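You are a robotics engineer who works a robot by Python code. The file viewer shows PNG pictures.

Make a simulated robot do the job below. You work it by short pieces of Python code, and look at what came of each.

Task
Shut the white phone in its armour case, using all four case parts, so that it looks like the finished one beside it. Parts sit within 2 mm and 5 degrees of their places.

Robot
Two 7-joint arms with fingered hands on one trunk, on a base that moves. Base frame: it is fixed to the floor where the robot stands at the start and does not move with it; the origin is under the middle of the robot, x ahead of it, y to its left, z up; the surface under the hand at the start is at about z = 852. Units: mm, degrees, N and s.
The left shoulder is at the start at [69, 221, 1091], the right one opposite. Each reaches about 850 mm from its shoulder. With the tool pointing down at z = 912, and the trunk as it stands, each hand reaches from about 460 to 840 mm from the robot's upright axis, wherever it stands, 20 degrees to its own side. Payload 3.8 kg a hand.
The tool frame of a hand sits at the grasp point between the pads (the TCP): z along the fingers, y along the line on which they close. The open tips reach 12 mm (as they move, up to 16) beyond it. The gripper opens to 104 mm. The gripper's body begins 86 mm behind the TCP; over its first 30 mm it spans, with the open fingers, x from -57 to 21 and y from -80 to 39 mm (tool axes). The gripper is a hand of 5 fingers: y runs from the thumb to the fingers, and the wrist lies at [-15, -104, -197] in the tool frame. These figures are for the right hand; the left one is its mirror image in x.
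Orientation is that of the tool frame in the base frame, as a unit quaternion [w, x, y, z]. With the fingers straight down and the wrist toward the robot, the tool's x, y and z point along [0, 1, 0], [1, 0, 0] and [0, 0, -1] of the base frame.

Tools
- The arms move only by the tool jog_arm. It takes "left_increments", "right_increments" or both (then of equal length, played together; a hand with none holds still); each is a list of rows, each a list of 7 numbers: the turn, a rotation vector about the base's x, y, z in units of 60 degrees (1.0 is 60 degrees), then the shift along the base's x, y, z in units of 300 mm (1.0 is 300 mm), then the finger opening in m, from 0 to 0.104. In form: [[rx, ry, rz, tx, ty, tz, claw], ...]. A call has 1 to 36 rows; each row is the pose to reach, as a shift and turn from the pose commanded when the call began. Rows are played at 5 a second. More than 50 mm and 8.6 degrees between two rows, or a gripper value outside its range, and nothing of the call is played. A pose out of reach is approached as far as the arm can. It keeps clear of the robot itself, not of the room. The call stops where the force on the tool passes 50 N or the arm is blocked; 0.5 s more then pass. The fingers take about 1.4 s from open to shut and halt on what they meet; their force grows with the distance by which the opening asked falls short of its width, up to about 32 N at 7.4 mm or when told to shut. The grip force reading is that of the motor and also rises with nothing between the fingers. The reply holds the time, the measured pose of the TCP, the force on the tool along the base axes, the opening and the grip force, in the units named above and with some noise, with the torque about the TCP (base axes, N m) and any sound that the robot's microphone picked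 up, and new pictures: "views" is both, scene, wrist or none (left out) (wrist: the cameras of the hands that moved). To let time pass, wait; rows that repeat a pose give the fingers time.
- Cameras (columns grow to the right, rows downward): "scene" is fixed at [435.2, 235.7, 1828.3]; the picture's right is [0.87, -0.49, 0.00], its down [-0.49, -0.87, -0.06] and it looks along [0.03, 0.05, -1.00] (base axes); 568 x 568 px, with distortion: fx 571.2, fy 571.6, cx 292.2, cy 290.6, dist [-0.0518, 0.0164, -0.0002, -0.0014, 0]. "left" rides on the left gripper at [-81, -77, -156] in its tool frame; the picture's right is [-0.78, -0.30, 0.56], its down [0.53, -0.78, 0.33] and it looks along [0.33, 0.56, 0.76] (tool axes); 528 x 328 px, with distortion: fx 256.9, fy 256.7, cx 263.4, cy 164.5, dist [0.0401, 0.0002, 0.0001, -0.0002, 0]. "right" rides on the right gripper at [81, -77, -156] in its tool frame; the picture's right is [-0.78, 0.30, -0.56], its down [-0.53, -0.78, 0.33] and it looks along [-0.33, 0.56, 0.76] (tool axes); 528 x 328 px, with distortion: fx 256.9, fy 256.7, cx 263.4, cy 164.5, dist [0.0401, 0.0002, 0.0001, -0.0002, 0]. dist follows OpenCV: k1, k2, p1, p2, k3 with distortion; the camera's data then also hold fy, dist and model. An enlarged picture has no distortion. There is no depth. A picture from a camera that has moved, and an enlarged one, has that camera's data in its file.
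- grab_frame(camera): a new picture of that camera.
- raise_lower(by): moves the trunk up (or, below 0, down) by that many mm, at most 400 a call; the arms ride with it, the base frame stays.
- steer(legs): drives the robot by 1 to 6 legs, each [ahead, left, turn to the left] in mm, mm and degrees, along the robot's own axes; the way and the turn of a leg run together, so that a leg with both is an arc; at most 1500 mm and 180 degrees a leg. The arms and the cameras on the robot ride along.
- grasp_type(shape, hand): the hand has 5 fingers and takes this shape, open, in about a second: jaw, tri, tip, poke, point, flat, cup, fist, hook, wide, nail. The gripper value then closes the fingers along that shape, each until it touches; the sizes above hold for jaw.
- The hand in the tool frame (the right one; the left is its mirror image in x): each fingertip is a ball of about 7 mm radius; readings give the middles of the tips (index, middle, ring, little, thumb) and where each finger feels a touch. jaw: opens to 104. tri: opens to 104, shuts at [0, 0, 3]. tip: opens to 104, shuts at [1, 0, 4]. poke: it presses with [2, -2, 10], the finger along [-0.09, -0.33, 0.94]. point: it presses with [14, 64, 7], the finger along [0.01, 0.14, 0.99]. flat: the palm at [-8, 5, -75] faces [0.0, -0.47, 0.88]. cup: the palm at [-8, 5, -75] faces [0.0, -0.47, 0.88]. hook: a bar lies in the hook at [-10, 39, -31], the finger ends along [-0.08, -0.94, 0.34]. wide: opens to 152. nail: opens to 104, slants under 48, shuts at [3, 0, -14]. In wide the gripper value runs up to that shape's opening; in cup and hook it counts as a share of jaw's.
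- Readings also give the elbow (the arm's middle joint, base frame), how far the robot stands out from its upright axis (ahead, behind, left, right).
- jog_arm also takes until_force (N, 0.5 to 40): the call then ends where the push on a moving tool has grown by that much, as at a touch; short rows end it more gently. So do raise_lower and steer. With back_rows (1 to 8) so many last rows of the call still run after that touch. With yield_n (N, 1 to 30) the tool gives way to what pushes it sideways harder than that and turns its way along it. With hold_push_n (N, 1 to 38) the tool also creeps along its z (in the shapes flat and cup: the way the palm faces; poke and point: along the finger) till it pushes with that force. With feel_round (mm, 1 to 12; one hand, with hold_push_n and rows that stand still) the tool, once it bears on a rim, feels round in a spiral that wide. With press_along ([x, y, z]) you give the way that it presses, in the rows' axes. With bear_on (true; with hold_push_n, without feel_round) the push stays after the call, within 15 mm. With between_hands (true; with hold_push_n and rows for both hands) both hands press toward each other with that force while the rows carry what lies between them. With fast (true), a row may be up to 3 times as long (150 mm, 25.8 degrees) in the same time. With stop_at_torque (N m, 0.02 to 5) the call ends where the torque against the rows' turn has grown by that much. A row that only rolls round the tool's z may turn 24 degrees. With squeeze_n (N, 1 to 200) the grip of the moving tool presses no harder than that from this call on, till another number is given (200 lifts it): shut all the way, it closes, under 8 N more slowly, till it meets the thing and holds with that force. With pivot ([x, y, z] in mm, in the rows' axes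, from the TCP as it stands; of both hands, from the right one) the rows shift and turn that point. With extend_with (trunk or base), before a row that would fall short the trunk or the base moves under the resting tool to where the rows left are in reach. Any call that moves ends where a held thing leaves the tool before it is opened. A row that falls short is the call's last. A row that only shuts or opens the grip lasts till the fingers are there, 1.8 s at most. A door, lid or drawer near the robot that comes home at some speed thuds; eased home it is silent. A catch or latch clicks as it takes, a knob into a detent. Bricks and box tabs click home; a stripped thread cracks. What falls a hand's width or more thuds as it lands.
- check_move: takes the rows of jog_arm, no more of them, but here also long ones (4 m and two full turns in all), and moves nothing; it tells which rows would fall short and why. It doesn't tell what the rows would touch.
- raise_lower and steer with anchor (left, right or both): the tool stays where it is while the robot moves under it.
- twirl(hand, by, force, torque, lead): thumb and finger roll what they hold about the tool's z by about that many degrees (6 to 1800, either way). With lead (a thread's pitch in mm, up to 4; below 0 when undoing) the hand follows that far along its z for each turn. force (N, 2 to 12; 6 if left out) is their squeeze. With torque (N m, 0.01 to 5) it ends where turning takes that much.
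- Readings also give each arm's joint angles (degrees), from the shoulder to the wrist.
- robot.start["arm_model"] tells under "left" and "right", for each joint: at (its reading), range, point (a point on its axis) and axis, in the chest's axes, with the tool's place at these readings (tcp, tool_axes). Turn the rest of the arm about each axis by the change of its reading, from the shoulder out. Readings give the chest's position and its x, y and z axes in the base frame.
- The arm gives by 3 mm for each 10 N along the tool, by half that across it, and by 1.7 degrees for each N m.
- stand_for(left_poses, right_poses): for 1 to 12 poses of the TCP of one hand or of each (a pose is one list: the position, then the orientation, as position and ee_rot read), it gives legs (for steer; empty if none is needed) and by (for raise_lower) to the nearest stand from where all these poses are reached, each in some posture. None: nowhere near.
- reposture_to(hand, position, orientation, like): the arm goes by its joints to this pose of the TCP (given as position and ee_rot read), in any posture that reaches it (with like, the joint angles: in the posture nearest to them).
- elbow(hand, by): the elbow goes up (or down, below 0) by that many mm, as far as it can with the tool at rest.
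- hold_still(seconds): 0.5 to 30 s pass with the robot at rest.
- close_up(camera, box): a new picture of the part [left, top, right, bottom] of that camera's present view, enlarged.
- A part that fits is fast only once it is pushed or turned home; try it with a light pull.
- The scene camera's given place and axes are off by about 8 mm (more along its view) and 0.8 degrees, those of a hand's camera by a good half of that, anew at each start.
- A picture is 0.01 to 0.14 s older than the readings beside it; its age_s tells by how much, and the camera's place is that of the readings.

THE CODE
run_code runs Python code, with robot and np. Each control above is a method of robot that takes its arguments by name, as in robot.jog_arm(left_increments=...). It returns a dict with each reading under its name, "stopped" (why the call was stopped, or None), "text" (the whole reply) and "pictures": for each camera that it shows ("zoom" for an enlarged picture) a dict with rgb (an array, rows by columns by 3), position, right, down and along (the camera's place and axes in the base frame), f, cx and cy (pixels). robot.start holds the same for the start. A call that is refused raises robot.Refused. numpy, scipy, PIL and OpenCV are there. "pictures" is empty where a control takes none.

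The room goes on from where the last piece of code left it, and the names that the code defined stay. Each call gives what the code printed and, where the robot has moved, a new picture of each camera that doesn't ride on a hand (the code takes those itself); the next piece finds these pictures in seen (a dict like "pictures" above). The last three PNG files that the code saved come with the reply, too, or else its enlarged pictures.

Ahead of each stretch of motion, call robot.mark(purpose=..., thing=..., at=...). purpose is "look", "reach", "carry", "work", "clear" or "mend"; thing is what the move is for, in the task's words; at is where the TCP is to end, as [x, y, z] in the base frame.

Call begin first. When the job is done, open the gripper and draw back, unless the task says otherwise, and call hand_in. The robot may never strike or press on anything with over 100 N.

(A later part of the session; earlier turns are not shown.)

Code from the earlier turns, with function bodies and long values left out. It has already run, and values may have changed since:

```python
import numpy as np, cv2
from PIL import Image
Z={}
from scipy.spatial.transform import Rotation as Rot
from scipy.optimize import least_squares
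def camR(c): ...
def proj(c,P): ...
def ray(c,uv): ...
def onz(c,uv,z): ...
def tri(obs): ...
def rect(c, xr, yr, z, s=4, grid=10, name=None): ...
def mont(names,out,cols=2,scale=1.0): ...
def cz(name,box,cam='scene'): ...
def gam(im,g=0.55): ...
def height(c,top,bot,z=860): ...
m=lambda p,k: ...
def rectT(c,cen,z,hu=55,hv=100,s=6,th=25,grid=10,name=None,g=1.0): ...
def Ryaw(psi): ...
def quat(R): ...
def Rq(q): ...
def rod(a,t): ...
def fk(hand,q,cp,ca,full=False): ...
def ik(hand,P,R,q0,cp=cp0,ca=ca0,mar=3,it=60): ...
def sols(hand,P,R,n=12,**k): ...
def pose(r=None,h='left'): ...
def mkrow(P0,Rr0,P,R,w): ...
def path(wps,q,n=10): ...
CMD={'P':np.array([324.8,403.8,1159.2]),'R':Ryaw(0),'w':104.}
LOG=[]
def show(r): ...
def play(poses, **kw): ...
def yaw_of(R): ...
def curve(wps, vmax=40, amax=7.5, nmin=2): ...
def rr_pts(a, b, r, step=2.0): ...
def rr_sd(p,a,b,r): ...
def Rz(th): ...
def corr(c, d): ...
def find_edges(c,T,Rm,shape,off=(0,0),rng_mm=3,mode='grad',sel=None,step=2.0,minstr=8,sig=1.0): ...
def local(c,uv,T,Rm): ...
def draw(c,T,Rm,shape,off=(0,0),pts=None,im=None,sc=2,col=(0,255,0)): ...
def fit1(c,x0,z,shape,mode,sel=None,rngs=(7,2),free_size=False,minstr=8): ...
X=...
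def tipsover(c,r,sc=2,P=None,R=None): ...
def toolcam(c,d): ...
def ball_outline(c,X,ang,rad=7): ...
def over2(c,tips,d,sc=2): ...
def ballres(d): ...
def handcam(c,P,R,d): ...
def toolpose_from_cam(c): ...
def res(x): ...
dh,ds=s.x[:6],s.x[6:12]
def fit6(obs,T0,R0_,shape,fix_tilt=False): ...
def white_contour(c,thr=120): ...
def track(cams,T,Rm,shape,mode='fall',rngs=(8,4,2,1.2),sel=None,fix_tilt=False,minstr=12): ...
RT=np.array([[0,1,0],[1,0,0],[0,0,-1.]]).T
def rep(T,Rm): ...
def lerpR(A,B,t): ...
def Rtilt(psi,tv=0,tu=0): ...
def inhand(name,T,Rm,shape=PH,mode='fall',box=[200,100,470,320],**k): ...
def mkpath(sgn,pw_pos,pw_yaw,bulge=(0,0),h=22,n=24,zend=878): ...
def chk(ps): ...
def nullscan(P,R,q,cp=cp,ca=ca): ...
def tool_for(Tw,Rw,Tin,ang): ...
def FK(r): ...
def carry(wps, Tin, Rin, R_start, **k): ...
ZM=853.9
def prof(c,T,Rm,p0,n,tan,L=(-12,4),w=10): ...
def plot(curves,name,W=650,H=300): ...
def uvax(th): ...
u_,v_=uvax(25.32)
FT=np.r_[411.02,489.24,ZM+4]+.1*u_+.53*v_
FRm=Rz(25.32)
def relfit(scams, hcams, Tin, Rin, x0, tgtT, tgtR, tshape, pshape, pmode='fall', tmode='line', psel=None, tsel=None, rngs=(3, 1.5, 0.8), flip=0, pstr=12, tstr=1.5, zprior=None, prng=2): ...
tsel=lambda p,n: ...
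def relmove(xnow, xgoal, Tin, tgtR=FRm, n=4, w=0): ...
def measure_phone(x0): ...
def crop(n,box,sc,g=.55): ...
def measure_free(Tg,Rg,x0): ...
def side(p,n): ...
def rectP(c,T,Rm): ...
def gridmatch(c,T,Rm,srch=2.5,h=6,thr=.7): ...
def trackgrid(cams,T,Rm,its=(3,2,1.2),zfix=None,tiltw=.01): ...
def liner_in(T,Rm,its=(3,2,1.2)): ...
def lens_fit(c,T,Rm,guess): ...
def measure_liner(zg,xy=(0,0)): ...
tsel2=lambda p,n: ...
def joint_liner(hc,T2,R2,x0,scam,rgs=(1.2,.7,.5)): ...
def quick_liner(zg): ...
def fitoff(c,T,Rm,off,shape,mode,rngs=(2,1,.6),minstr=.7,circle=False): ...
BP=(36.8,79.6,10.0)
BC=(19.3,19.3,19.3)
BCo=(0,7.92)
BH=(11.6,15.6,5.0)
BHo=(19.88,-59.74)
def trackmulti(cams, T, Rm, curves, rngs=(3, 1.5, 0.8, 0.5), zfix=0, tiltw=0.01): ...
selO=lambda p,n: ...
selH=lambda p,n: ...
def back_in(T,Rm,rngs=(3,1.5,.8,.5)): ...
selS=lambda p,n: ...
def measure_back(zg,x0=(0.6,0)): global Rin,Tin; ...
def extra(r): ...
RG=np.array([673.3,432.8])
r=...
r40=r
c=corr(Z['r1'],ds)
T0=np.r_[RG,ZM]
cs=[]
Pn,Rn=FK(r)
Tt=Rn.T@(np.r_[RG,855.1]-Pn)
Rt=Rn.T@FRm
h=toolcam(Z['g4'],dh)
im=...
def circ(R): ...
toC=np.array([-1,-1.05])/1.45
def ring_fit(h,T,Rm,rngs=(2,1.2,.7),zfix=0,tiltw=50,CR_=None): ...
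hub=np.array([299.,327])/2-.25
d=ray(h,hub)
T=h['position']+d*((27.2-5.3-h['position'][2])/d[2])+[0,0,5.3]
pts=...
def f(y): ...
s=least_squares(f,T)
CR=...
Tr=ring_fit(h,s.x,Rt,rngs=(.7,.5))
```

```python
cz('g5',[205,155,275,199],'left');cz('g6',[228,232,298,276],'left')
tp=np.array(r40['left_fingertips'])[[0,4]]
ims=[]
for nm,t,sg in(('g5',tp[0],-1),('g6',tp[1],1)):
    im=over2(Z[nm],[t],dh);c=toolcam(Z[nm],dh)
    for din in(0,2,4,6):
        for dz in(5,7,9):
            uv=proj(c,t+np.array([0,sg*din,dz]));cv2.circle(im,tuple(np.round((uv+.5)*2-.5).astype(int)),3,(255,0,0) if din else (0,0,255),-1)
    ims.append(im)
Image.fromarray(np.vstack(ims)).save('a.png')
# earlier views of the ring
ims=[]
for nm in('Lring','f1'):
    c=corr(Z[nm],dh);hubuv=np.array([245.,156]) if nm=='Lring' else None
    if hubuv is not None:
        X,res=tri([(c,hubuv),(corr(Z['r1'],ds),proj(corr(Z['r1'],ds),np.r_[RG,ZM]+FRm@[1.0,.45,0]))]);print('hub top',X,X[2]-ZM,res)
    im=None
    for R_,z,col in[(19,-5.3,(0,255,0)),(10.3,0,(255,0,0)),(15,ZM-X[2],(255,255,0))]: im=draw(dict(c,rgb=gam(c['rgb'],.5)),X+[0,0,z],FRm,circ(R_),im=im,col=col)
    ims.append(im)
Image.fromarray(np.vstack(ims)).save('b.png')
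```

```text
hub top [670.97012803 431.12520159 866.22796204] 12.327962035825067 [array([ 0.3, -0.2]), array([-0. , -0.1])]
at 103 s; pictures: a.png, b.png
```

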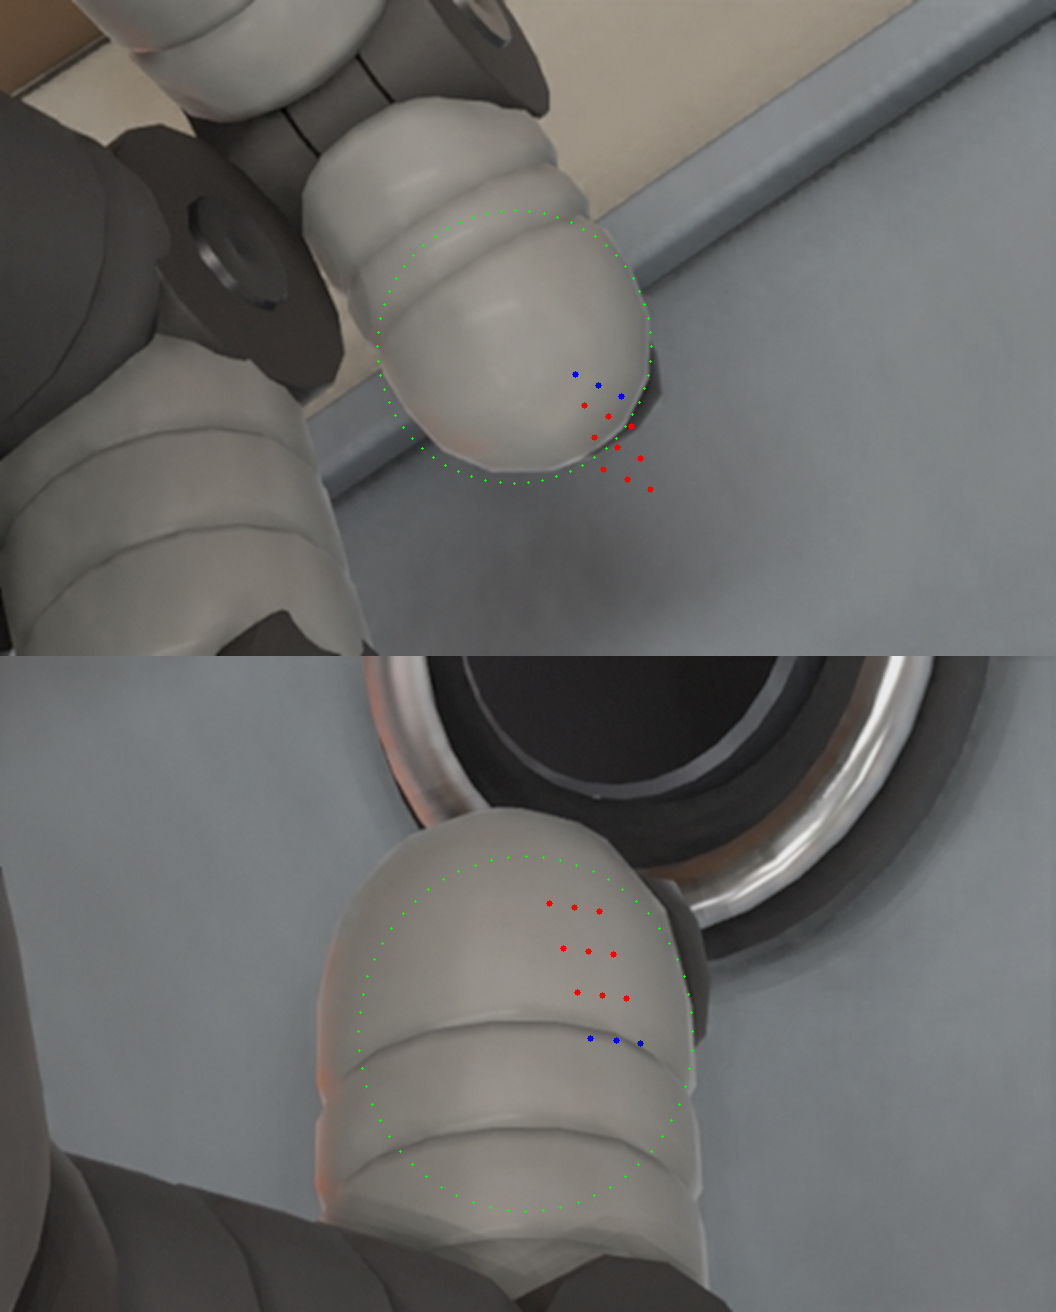

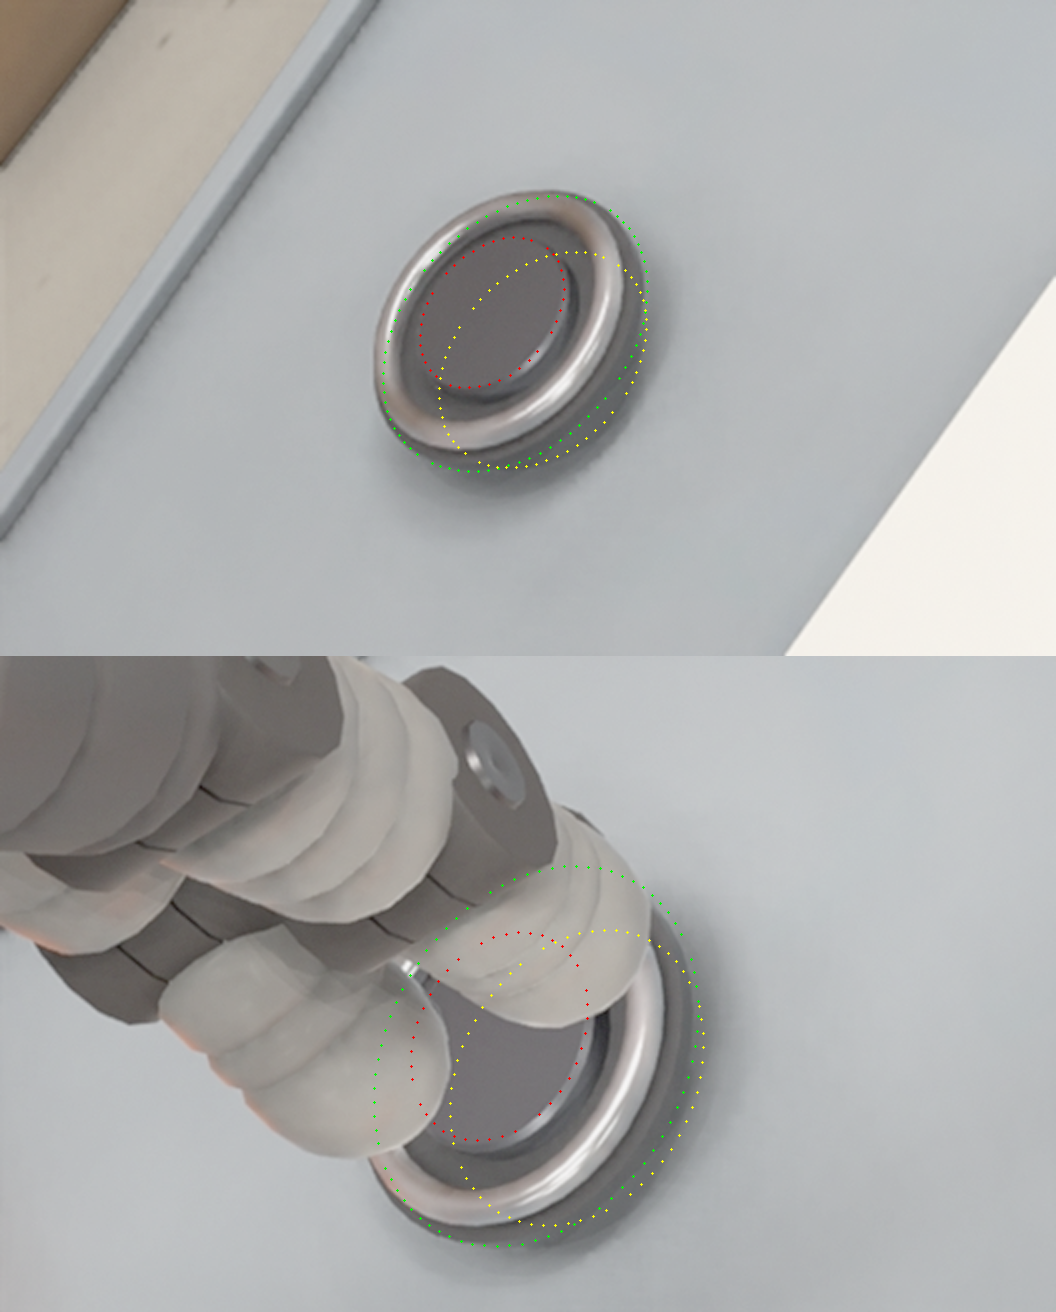

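```python
CR=[(circ(19.0),np.zeros(2),0,'rise',lambda p,n:(n@toC>.4),3),
    (circ(19.0),np.zeros(2),1.9,'rise',lambda p,n:(n@toC<0)&(n@toC>-.45)&(n[:,1]<0),4),
    (circ(10.3),np.zeros(2),5.3,'rise',None,1.5)]
Tr=ring_fit(h,Tr,Rt,rngs=(.6,.5))
B=CMD['P'].copy();Rk=Ryaw(25.5)
D=CMD['R']@(Tr-np.array([-.6,-1.0,-4.7]))
r=play([(B+D*np.array([t2,t2,t]),Rk,46) for t,t2 in[(.1,.4),(.3,.85),(.55,1),(.78,1),(.93,1),(1,1)]],views='none',until_force=4);print(FK(r)[0])
def ring_in(Tg,name='g4',rngs=(1.5,1,.6,.5)):
    Rt_=FK(LOG[-1])[1].T@FRm
    uv=proj(toolcam(Z['L40'],dh),Tg+[0,0,-3]);cz(name,[uv[0]-48,uv[1]-34,uv[0]+56,uv[1]+34],'left');h=toolcam(Z[name],dh)
    return ring_fit(h,Tg,Rt_,rngs=rngs),h,Rt_
Tr2,h,Rt=ring_in(np.array([-.6,-1,-4.7]))
```

```text
ring [ 2.87 -4.14 19.19] 0.044 [12, 2, 38]
t 104.8 stopped None P [673.3 436.2 858.6] yaw/pitch/roll [25.32 -0.16  0.04] F [0.0, 0.1, 0.1] T [-0.05, 0.01, 0.02] w 45.9 gf 0.1
  tips [[-0.4, 30.2, -14.4], [9.0, -4.2, -47.5], [25.2, -7.1, -54.6], [35.3, -8.2, -61.6], [-0.9, -31.5, -14.7]] q [-48.0, 131.3, 35.6, 73.4, 87.4, -40.6, 54.3]
   {"left joints allow a turn about the tool's z of": [60.0, -60.0]}
[672.45659107 435.35452174 859.2069794 ]
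ring [ -8.69  -6.7  -17.19] 0.048 [6, 1, 21]
at 105 s; pictures: scene, c.png
```

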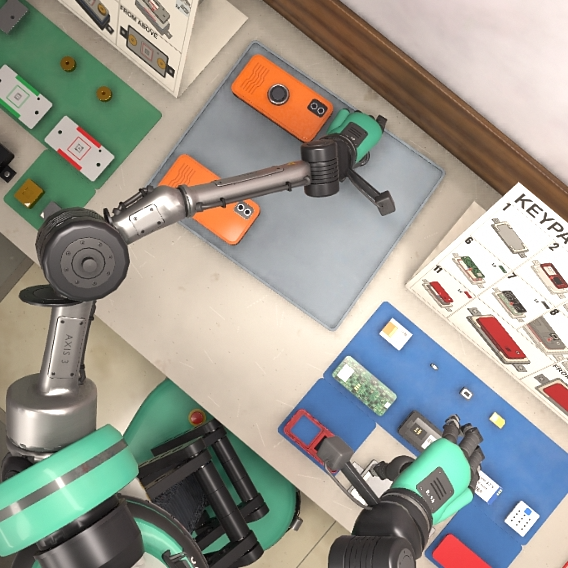

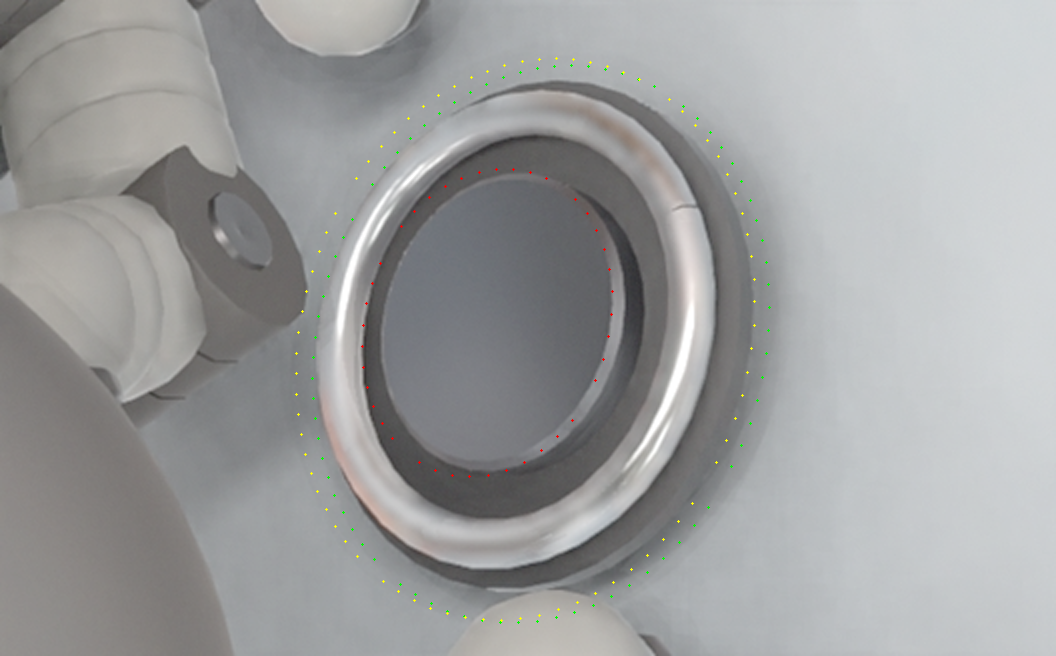

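```python
def ring_manual(h,Rt,pts,T0):
    f=lambda y:np.concatenate([np.linalg.norm(local(h,np.array(p)/2-.25,y+Rt@[0,0,z],Rt),axis=1)-R_ for (R_,z),p in pts.items()])
    s=least_squares(f,T0);print(s.x.round(2),np.abs(s.fun).max().round(2));return s.x
pts={(10.3,5.3):[(522,179),(585,218),(611,310),(585,400),(480,462),(410,425),(384,330),(425,225)],
     (19.0,0):[(753,310),(738,210),(728,440),(650,545),(500,590)],(19.0,1.9):[(555,81),(490,93),(625,97)]}
Tm=ring_manual(h,Rt,pts,np.array([0,0,-4.]))
Tr2=ring_fit(h,Tm,Rt,rngs=(.5,.4),zfix=.1)
```

```text
[-2.09 -0.49 -4.18] 0.22
ring [-1.73  0.05 -3.42] 0.051 [19, 22]
at 105 s; pictures: c.png
```

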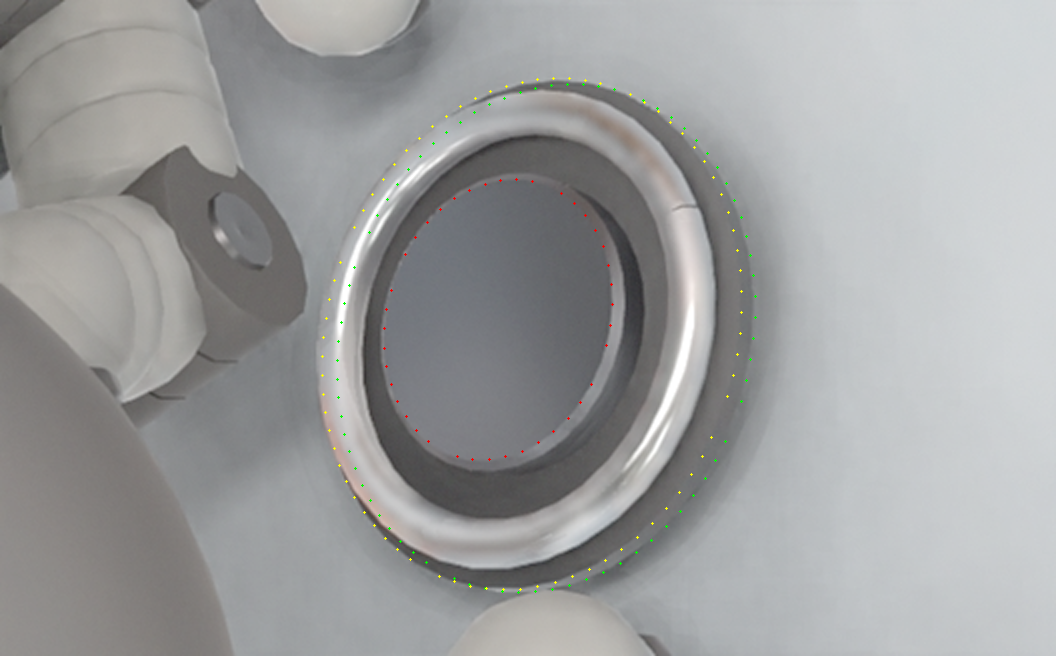

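```python
B=CMD['P']+CMD['R']@np.array([-1.3,.6,2.6]);Rk=CMD['R'].copy()
r=play([((B+CMD['P'])/2,Rk,46),(B,Rk,46),(B,Rk,46)]+[(B,Rk,0)]*4,squeeze_n=5,views='none');print(FK(r)[0])
cz('g4',[222,180,340,262],'left');h=toolcam(Z['g4'],dh)
def ring_show(h,T,Rm):
    im=None
    for R_,z,col in[(19.0,0,(0,255,0)),(10.3,5.3,(255,0,0))]: im=draw(dict(h,rgb=gam(h['rgb'],.5)),T+Rm@[0,0,z],Rm,circ(R_),im=im,col=col)
    Image.fromarray(im).save('c.png')
ring_show(h,np.array([-.6,-.8,-6]),Rt)
```

```text
t 107.3 stopped None P [673.6 433.6 857.1] yaw/pitch/roll [25.32 -0.16  0.04] F [0.6, -0.2, 1.0] T [0.0, -0.05, -0.03] w 31.1 gf 5.1
  tips [[-1.0, 22.4, -14.2], [9.4, -2.6, -56.0], [25.4, -7.0, -62.7], [36.0, -7.4, -68.1], [-1.1, -25.4, -15.3]] q [-48.4, 131.6, 35.5, 73.3, 87.2, -40.3, 54.7]
   {'left_mean force': [-0.01, 0.12, 0.82], 'left_touch': [[-0.9, 18.3, -7.9], None, None, None, [-0.9, -20.0, -7.3]], "left joints allow a turn about the tool's z of": [60.0, -50.0]}
[672.82319561 434.08483949 856.12684874]
at 107 s; pictures: scene, c.png
```

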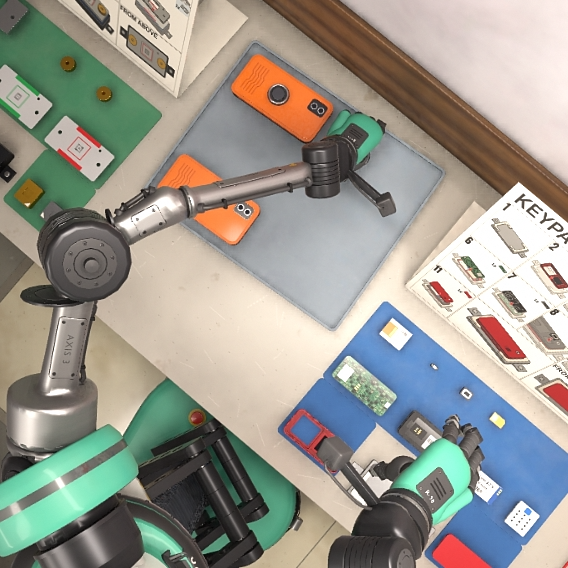

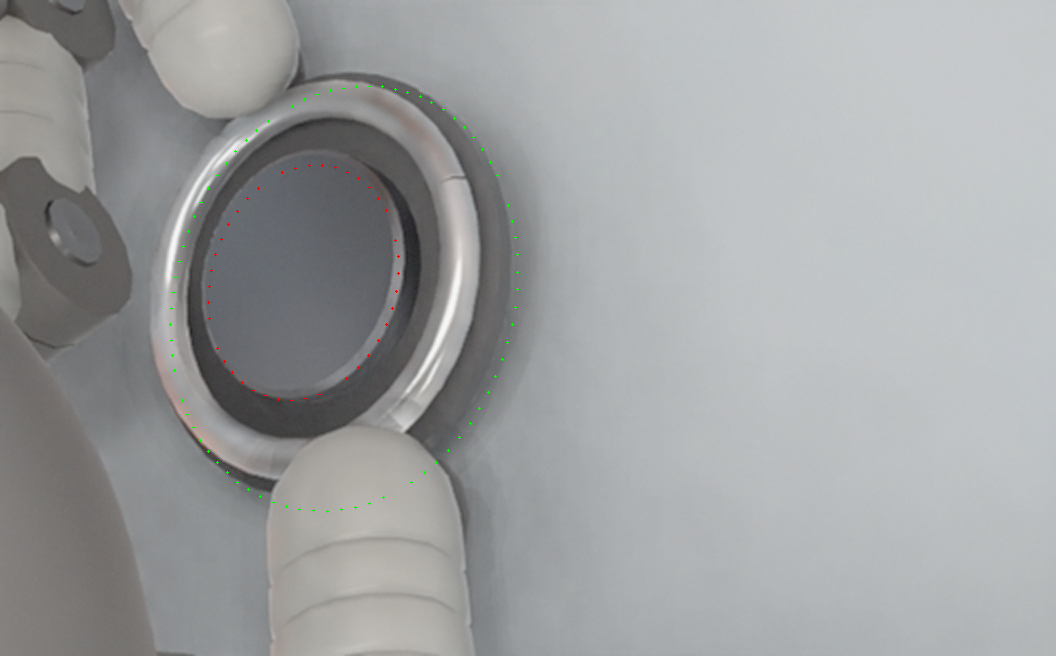

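```python
robot.mark(purpose='carry',thing='ring holder into the recess of the back',at=[408,497,863])
B=CMD['P'].copy()
r=play([(B+[0,0,z],Rk,0) for z in(1,3,6,9,11)],views='none');print(FK(r)[0])
cz('g4',[222,180,340,262],'left');h=toolcam(Z['g4'],dh)
CR2=[(circ(19.0),np.zeros(2),0,'rise',lambda p,n:(n@toC>.3)&(n[:,0]>-.75),3),
    (circ(19.0),np.zeros(2),1.9,'rise',lambda p,n:(n@toC<0)&(n@toC>-.45)&(n[:,1]<0),4),
    (circ(10.3),np.zeros(2),5.3,'rise',None,1.5)]
ring_show(h,np.array([-.5,-.4,-6.4]),Rt)
cz('s40',[153,143,273,263]);c=corr(Z['s40'],ds)
Ts,Rs_,md,obs=trackmulti([c],FT+FRm@np.r_[0,-.4,7.4],FRm,[(BP,np.zeros(2),1.1,'line',None,.5),(BH,np.array(BHo),1.1,'unorange',selH,8)],rngs=(1,.6),zfix=50,tiltw=50)
print(np.r_[FRm.T@(Ts-FT),Rot.from_matrix(FRm.T@Rs_).as_euler('xyz',degrees=True)].round(2),md)
CT,CRm=Ts,Rs_;RC=CT+CRm@np.r_[BCo,1.1];print(RC)
Image.fromarray(draw(c,CT+[0,0,1.1],CRm,BC,off=BCo,sc=1.4)).save('a.png')
```

```text
t 108.7 stopped None P [674.  431.3 867.8] yaw/pitch/roll [25.32 -0.16  0.04] F [-0.8, 0.5, 0.1] T [0.01, 0.01, 0.0] w 31.1 gf 4.5
  tips [[-1.7, 21.8, -13.4], [8.6, -3.8, -56.4], [24.1, -4.8, -64.7], [36.9, -6.3, -69.5], [-1.1, -25.4, -15.3]] q [-47.3, 131.4, 35.9, 73.2, 88.1, -41.5, 53.5]
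   {'left_touch': [[-0.5, 18.1, -6.8], None, None, None, [-1.2, -18.5, -7.5]], "left joints allow a turn about the tool's z of": [60.0, -60.0]}
[673.67050257 434.76697539 867.4581812 ]
[ 0.21 -0.41  7.4   0.   -0.   -0.38] 0.06843222802130525
[407.90888348 496.66234492 866.40031113]
at 109 s; pictures: scene, c.png, a.png
```

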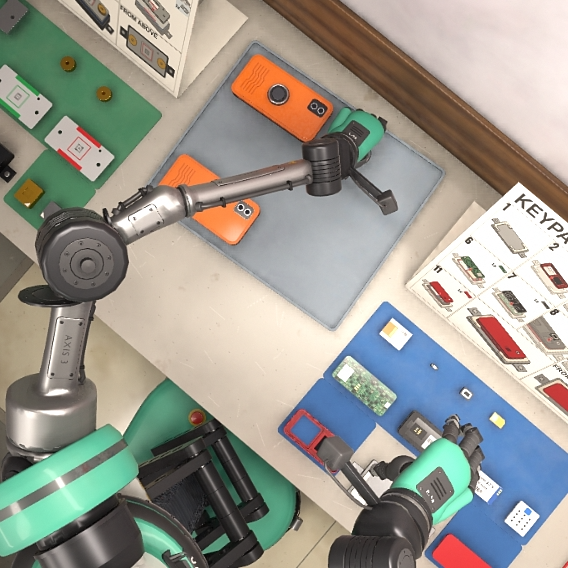

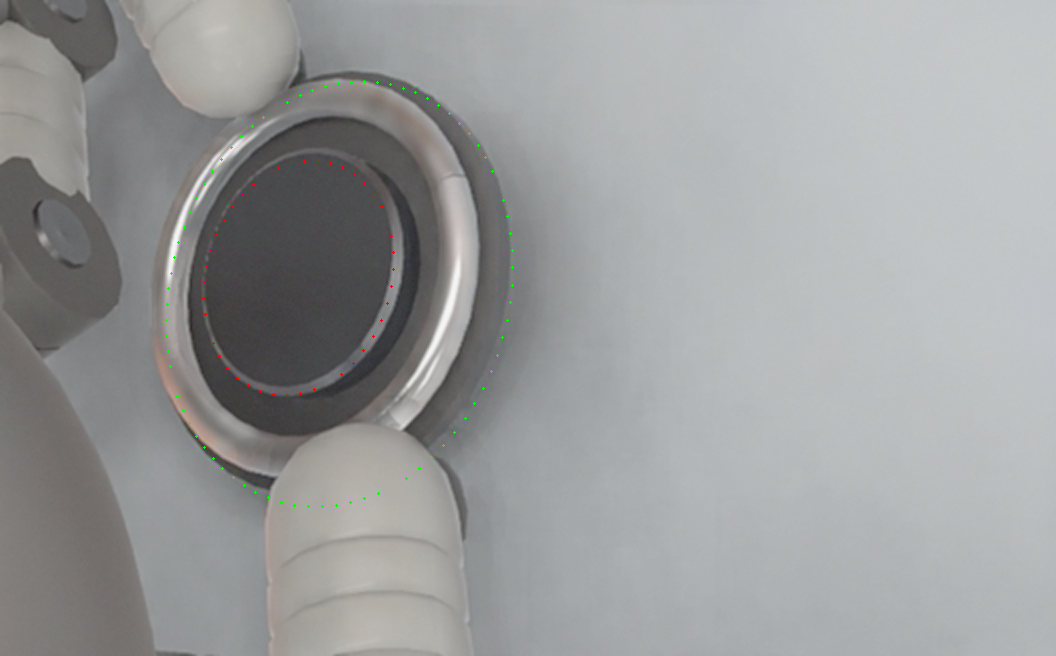

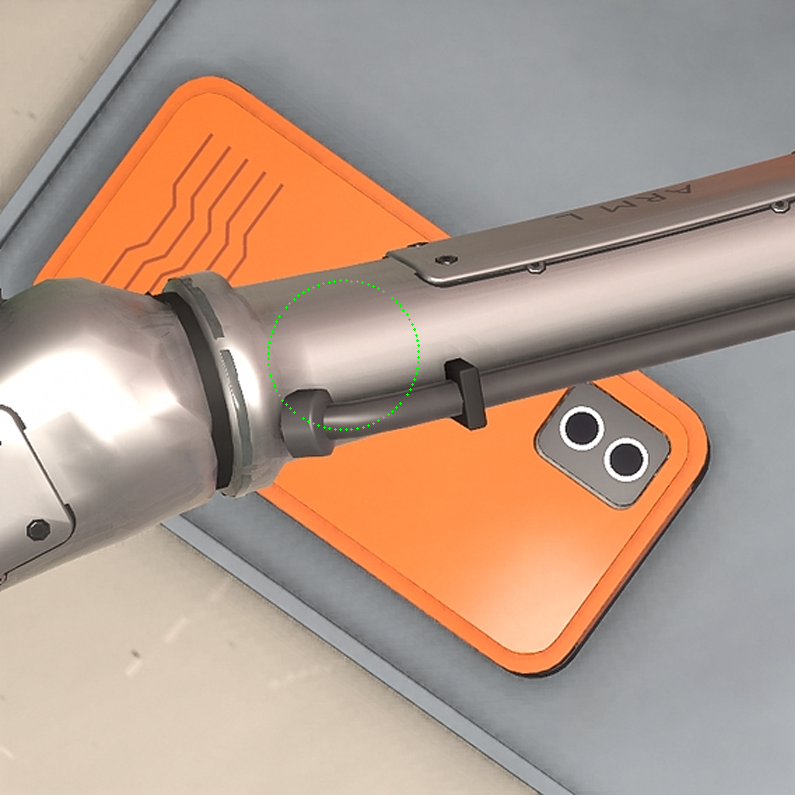

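```python
Trin=np.array([-.5,-.1,-6.4])
Pn=FK(r)[0];off=CMD['P']-Pn
Pe=RC+[1.6,1.4,1.2+3.2]-Rk@Trin+off;P0_=CMD['P'].copy();print(P0_,Pe)
wp=[(P0_,25.4,0),(np.r_[(P0_*.85+Pe*.15)[:2],Pe[2]+8],25.4,0),(np.r_[(P0_*.15+Pe*.85)[:2],Pe[2]+7],25.4,0),(Pe,25.4,0)]
ps=curve(wp,vmax=18)
t=chk(ps);print(len(ps),t)
if t.startswith('every'):
    r=play(ps,views='none');print(FK(r)[0]);extra(r)
    cz('g4',[222,180,340,262],'left');h=toolcam(Z['g4'],dh)
    Tb,Rb=back_in(np.array([-8,0,-2.]),RT,rngs=(4,2,1,.6))
    im=draw(dict(h,rgb=gam(h['rgb'],.7)),Tb+Rb@[0,0,1.1],Rb,BC,off=BCo,col=(0,0,255));Image.fromarray(im).save('c.png')
    print('recess in tool',Tb+Rb@np.r_[BCo,1.1])
```

```text
[674.88383874 434.11038025 866.83553792] [410.59722263 497.90009354 863.77766785]
18 every row is in reach
t 112.6 stopped None P [408.8 496.9 865.5] yaw/pitch/roll [25.32 -0.22  0.13] F [-0.5, -0.2, -0.1] T [0.0, -0.01, 0.0] w 31.2 gf 5.1
  tips [[-2.6, 22.9, -12.8], [8.6, -3.8, -56.4], [24.1, -4.8, -64.7], [35.5, -5.0, -68.2], [-1.2, -25.9, -15.3]] q [-24.3, 54.3, 48.6, 124.5, 50.6, -78.1, 29.8]
   {'left_touch': [[-0.3, 18.6, -7.5], None, None, None, [0.4, -18.9, -6.6]], "left joints allow a turn about the tool's z of": [200.0, -170.0]}
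[407.71386174 497.95634319 865.60194707]
['clock: 112.6']
back in hand (array([-7.87,  1.02, -3.04]), array([ 0.17,  0.55, -0.03])) 0.022
recess in tool [ 0.05161617  1.03421067 -4.16115253]
at 113 s; pictures: scene, a.png, c.png
```

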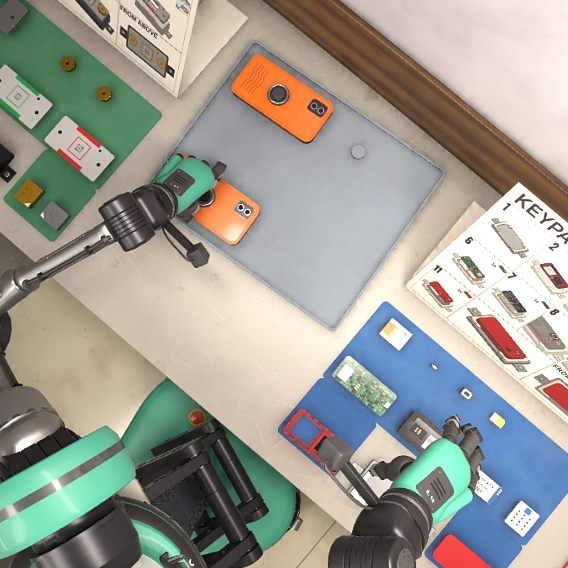

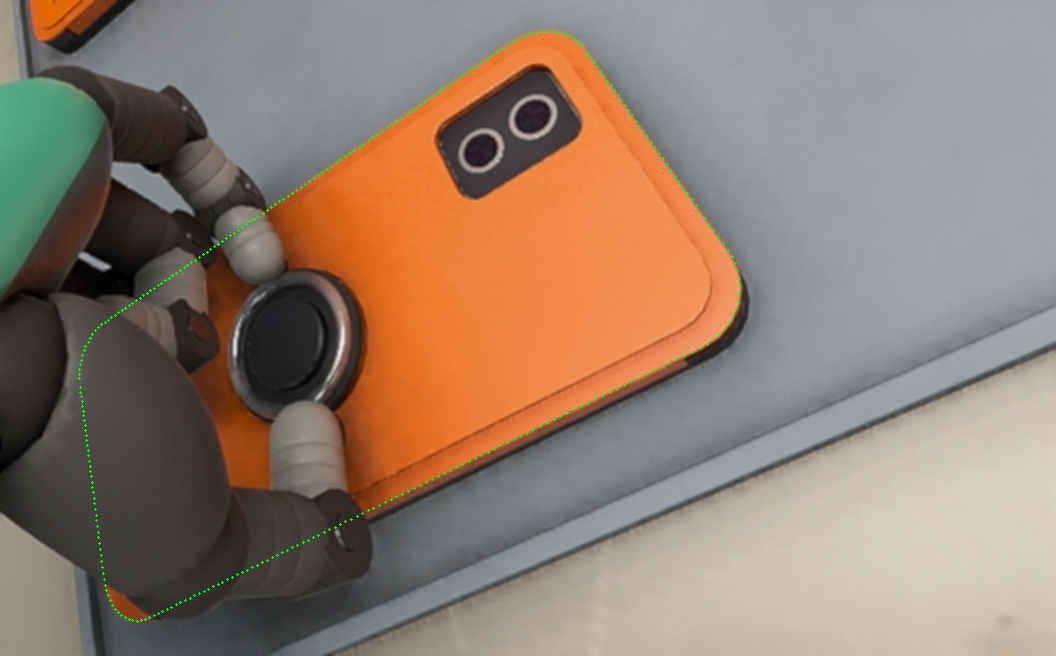

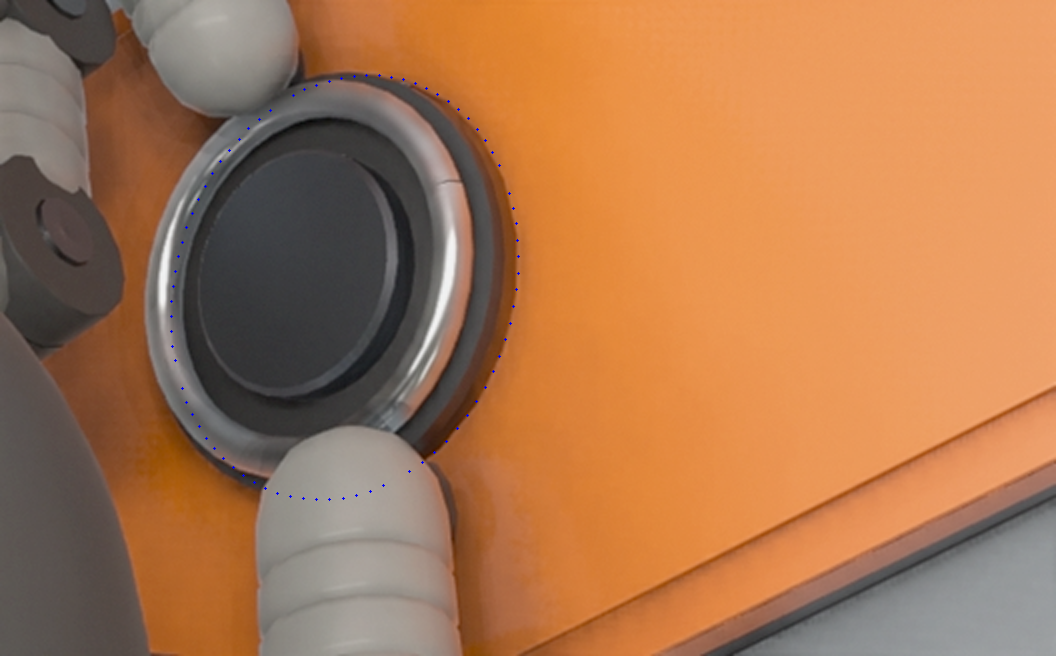

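```python
CR3=[(circ(19.0),np.zeros(2),0,'unorange',lambda p,n:(n@toC>.3)&(n[:,0]>-.8),3),
    (circ(19.0),np.zeros(2),1.9,'unorange',lambda p,n:(n@toC<0)&(n@toC>-.45)&(n[:,1]<0)|(n@toC<.1)&(n@toC>-.2)&(n[:,1]>0),3),
    (circ(10.3),np.zeros(2),5.3,'rise',None,1.5)]
def ring_now(Tg,Rg,zfix=.3,rngs=(1,.6,.4)):
    cz('g4',[232,190,320,255],'left');h=toolcam(Z['g4'],dh)
    T,Rm,md,obs=trackmulti([h],Tg,Rg,CR3[:2],rngs=rngs[:1],tiltw=50,zfix=50)
    T,Rm,md,obs=trackmulti([h],T,Rm,CR3,rngs=rngs[1:],tiltw=.1,zfix=zfix)
    print('ring',T.round(2),(RT.T@Rm[:,2]).round(3),round(md,3),[len(o[1]) for o in obs])
    im=None
    for R_,z,col in[(19.0,0,(0,255,0)),(19.0,1.9,(255,255,0)),(10.3,5.3,(255,0,0))]: im=draw(dict(h,rgb=gam(h['rgb'],.6)),T+Rm@[0,0,z],Rm,circ(R_),im=im,col=col)
    Image.fromarray(im).save('c.png');return T,Rm,h
Trin,Rrin,h=ring_now(np.array([-.3,-.1,-6.4]),RT,zfix=.02)
cz('s41',[186,178,230,222]);c=corr(Z['s41'],ds)
rel=Rb.T@(Trin-(Tb+Rb@np.r_[BCo,1.1]));print('ring - recess (u,v,up)',rel.round(2))
im=draw(dict(c,rgb=gam(c['rgb'],.7)),RC,CRm,BC,col=(0,0,255),sc=1.6)
for R_,z,col in[(19.0,0,(0,255,0)),(10.3,5.3,(255,0,0))]: im=draw(c,RC+CRm@(rel+[0,0,z]),CRm,circ(R_),im=im,col=col,sc=1.6)
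Image.fromarray(im).save('b.png')
```

```text
ring [-1.91 -1.14 -8.81] [ 0.022 -0.031  0.999] 0.029 [13, 21]
ring - recess (u,v,up) [-2.22 -1.95  4.63]
at 113 s; pictures: c.png, b.png
```

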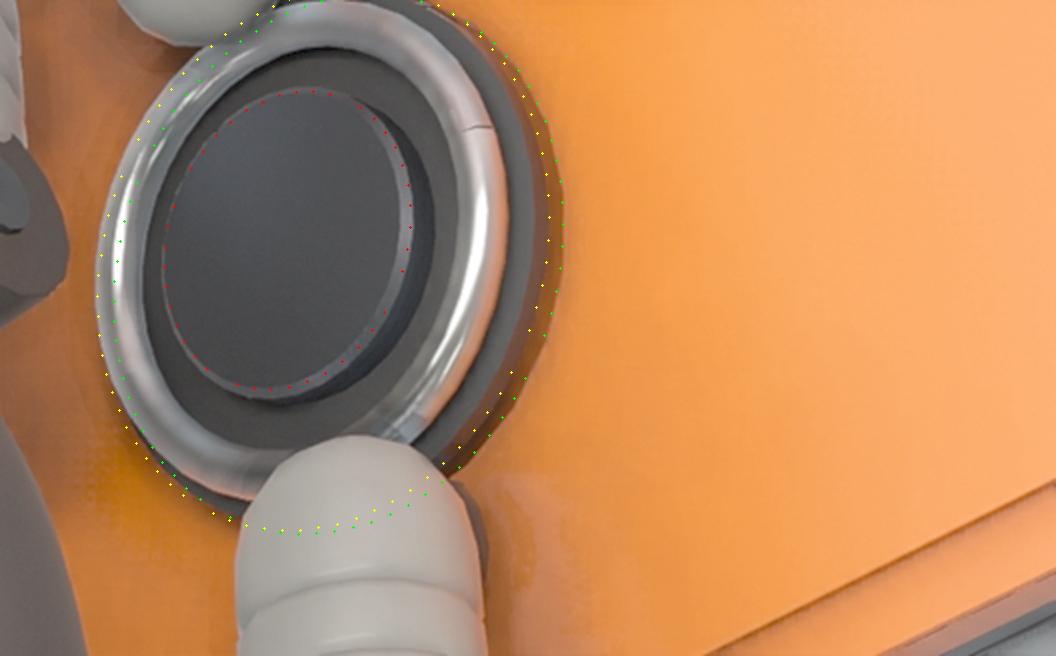

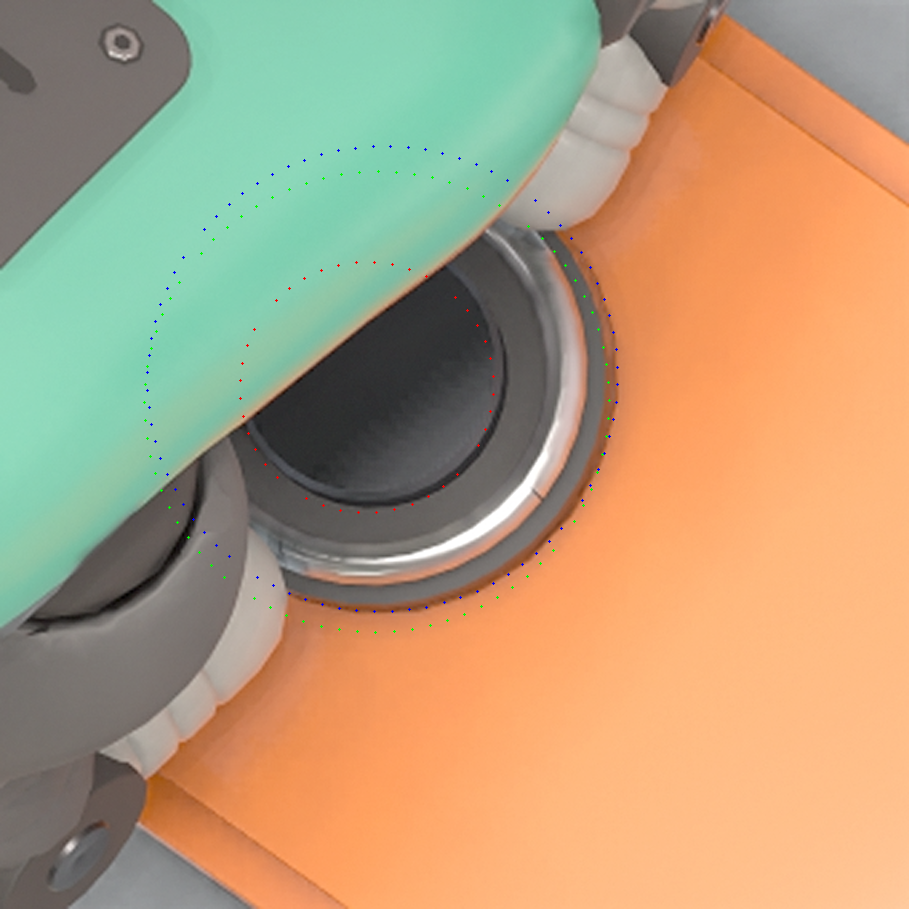

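```python
def chroma(c):
    im=c['rgb'].astype(float);q=np.clip((im[...,0]-im[...,2])/(im.sum(2)+15)*1500,0,255);return dict(c,rgb=np.dstack([q]*3))
def ring_joint(h,sc_,Tb,Rb,y0):
    Trc=Tb+Rb@np.r_[BCo,1.1];y=np.array(y0,float)
    def P(y):
        Rr=Rot.from_euler('xy',y[3:5],degrees=True).as_matrix();return (Trc+Rb@y[:3],Rb@Rr),(RC+CRm@y[:3],CRm@Rr)
    selh=lambda p,n:(n[:,1]<-.45)|(n[:,0]<-.55)&(n[:,0]>-.85)&(n[:,1]>0)
    sels=lambda p,n:(n[:,1]<-.4)
    for rg in(1.0,.6,.4):
        obs=[]
        for k,(c,cur) in enumerate([(h,[(19.0,1.9,'rise',selh,True),(10.3,5.3,'rise',lambda p,n:n@toC>-.2,False)]),(sc_,[(19.0,1.9,'rise',sels,True)])]):
            T,Rm=P(y)[k]
            for R_,z,mode,sel,ch in cur:
                e=find_edges(chroma(c) if ch else c,T+Rm@[0,0,z],Rm,circ(R_),rng_mm=rg,mode=mode,sel=sel,minstr=3 if ch else 1.5,step=1);obs.append((k,c,e,R_,z))
        def f(y):
            a=np.concatenate([np.linalg.norm(local(c,e,P(y)[k][0]+P(y)[k][1]@[0,0,z],P(y)[k][1]),axis=1)-R_ for k,c,e,R_,z in obs if len(e)])
            return np.r_[np.sign(a)*.15*np.sqrt(np.log1p((a/.15)**2)),y[3:5]*.1,(y[2]-y0[2])*.2]
        s=least_squares(f,y);y=s.x
    print('ring - recess',y.round(2),np.median(np.abs(s.fun)).round(3),[len(o[2]) for o in obs],'in tool',P(y)[0][0].round(2))
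    for k,(c,nm,scl) in enumerate([(h,'c.png',2),(sc_,'b.png',1.6)]):
        T,Rm=P(y)[k];im=draw(dict(c,rgb=gam(c['rgb'],.6)),Trc if k==0 else RC,Rb if k==0 else CRm,BC,col=(0,0,255),sc=scl)
        for R_,z,col in[(19.0,1.9,(0,255,0)),(10.3,5.3,(255,0,0))]: im=draw(c,T+Rm@[0,0,z],Rm,circ(R_),im=im,col=col,sc=scl)
        Image.fromarray(im).save(nm)
    return y
yr=ring_joint(h,c,Tb,Rb,[-.5,0,2.2,0,0])
```

```text
ring - recess [-0.56 -0.15  1.83 -1.37  0.58] 0.061 [39, 34, 44] in tool [-0.11  0.49 -6.  ]
at 113 s; pictures: c.png, b.png
```

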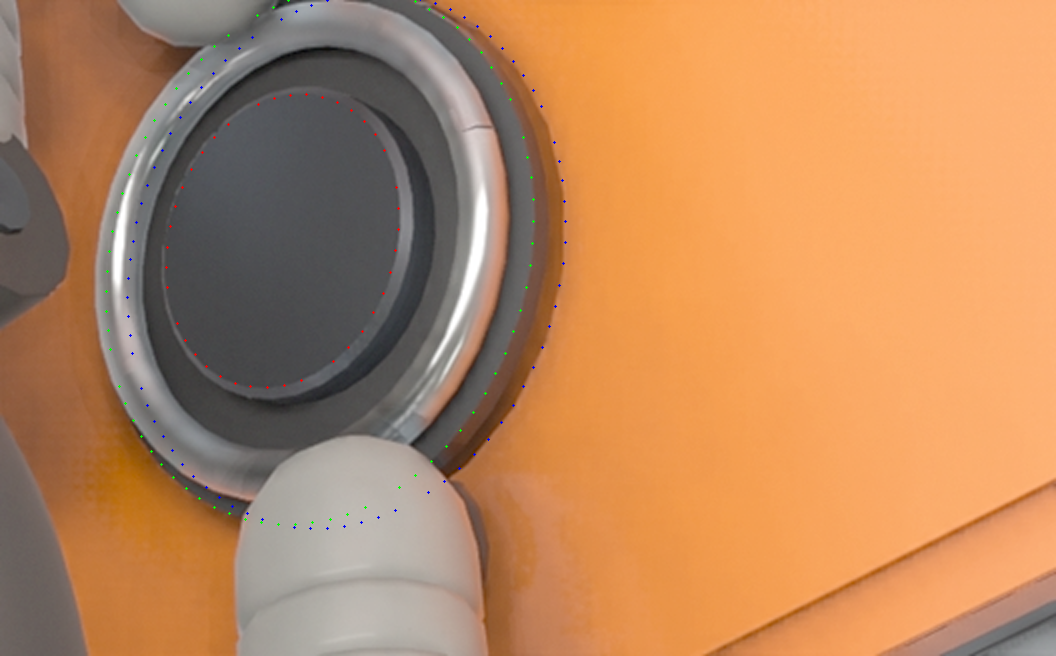

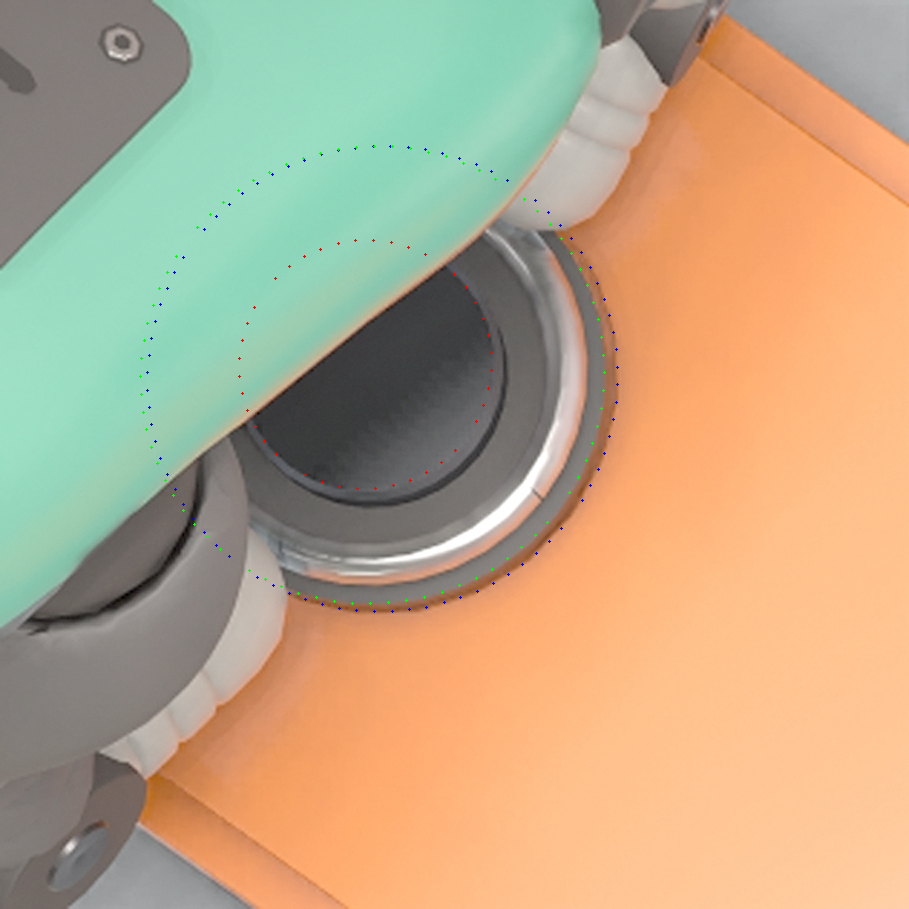

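```python
robot.mark(purpose='work',thing='seat the ring holder in the recess',at=[408,498,862])
B=CMD['P']+.65*u_+.2*v_
r=play([(B-[0,0,z],Rk,0) for z in(.2,.6,1.2,1.8,2.4,3,3.6,4.2,4.8)],until_force=3,views='none');CMD['R']=Rk;print(FK(r)[0]);extra(r)
def ring_state(y0,dz):
    global Tb,Rb
    Tb,Rb=back_in(Tb+[0,0,dz],Rb,rngs=(2,1,.6));print('recess in tool',(Tb+Rb@np.r_[BCo,1.1]).round(2))
    cz('g4',[232,190,320,255],'left');cz('s41',[186,178,230,222])
    return ring_joint(toolcam(Z['g4'],dh),corr(Z['s41'],ds),Tb,Rb,y0)
dz=FK(r)[0][2]-865.6
yr=ring_state([0,0,max(-1.1,1.83+dz),-.5,0],dz)
```

```text
t 114.7 stopped stopped in row 8 (left hand): the force on the tool changed by as much as was asked; the commanded pose now lies on the row's line, as far along as the tool got P [409.1 497.7 862.5] yaw/pitch/roll [25.32 -0.16  0.04] F [0.5, 0.1, 1.8] T [-0.01, -0.03, 0.01] w 31.6 gf 5.0
  tips [[-1.8, 23.8, -13.6], [8.6, -3.8, -56.4], [24.1, -4.8, -64.7], [35.5, -5.0, -68.2], [-1.2, -25.9, -15.3]] q [-24.2, 54.3, 48.2, 124.2, 50.4, -77.8, 29.8]
   {'left_touch': [[-0.9, 19.1, -7.9], None, None, None, [-0.1, -18.3, -8.2]], "left joints allow a turn about the tool's z of": [200.0, -70.0], 'stopped in row 8 (left hand)': "the force on the tool changed by as much as was asked; the commanded pose now lies on the row's line, as far along as the tool got"}
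[408.40032009 498.58395645 863.36359171]
['clock: 114.7', "stopped in row 8 (left hand): the force on the tool changed by as much as was asked; the commanded pose now lies on the row's line, as far along as the tool got"]
back in hand (array([-7.62,  0.42, -5.23]), array([0.15, 0.46, 0.  ])) 0.02
recess in tool [ 0.29  0.43 -6.35]
ring - recess [-0.07 -0.52 -0.06 -1.34  0.73] 0.056 [39, 30, 44] in tool [-0.22  0.36 -6.28]
at 115 s; pictures: scene, a.png, c.png, b.png
```

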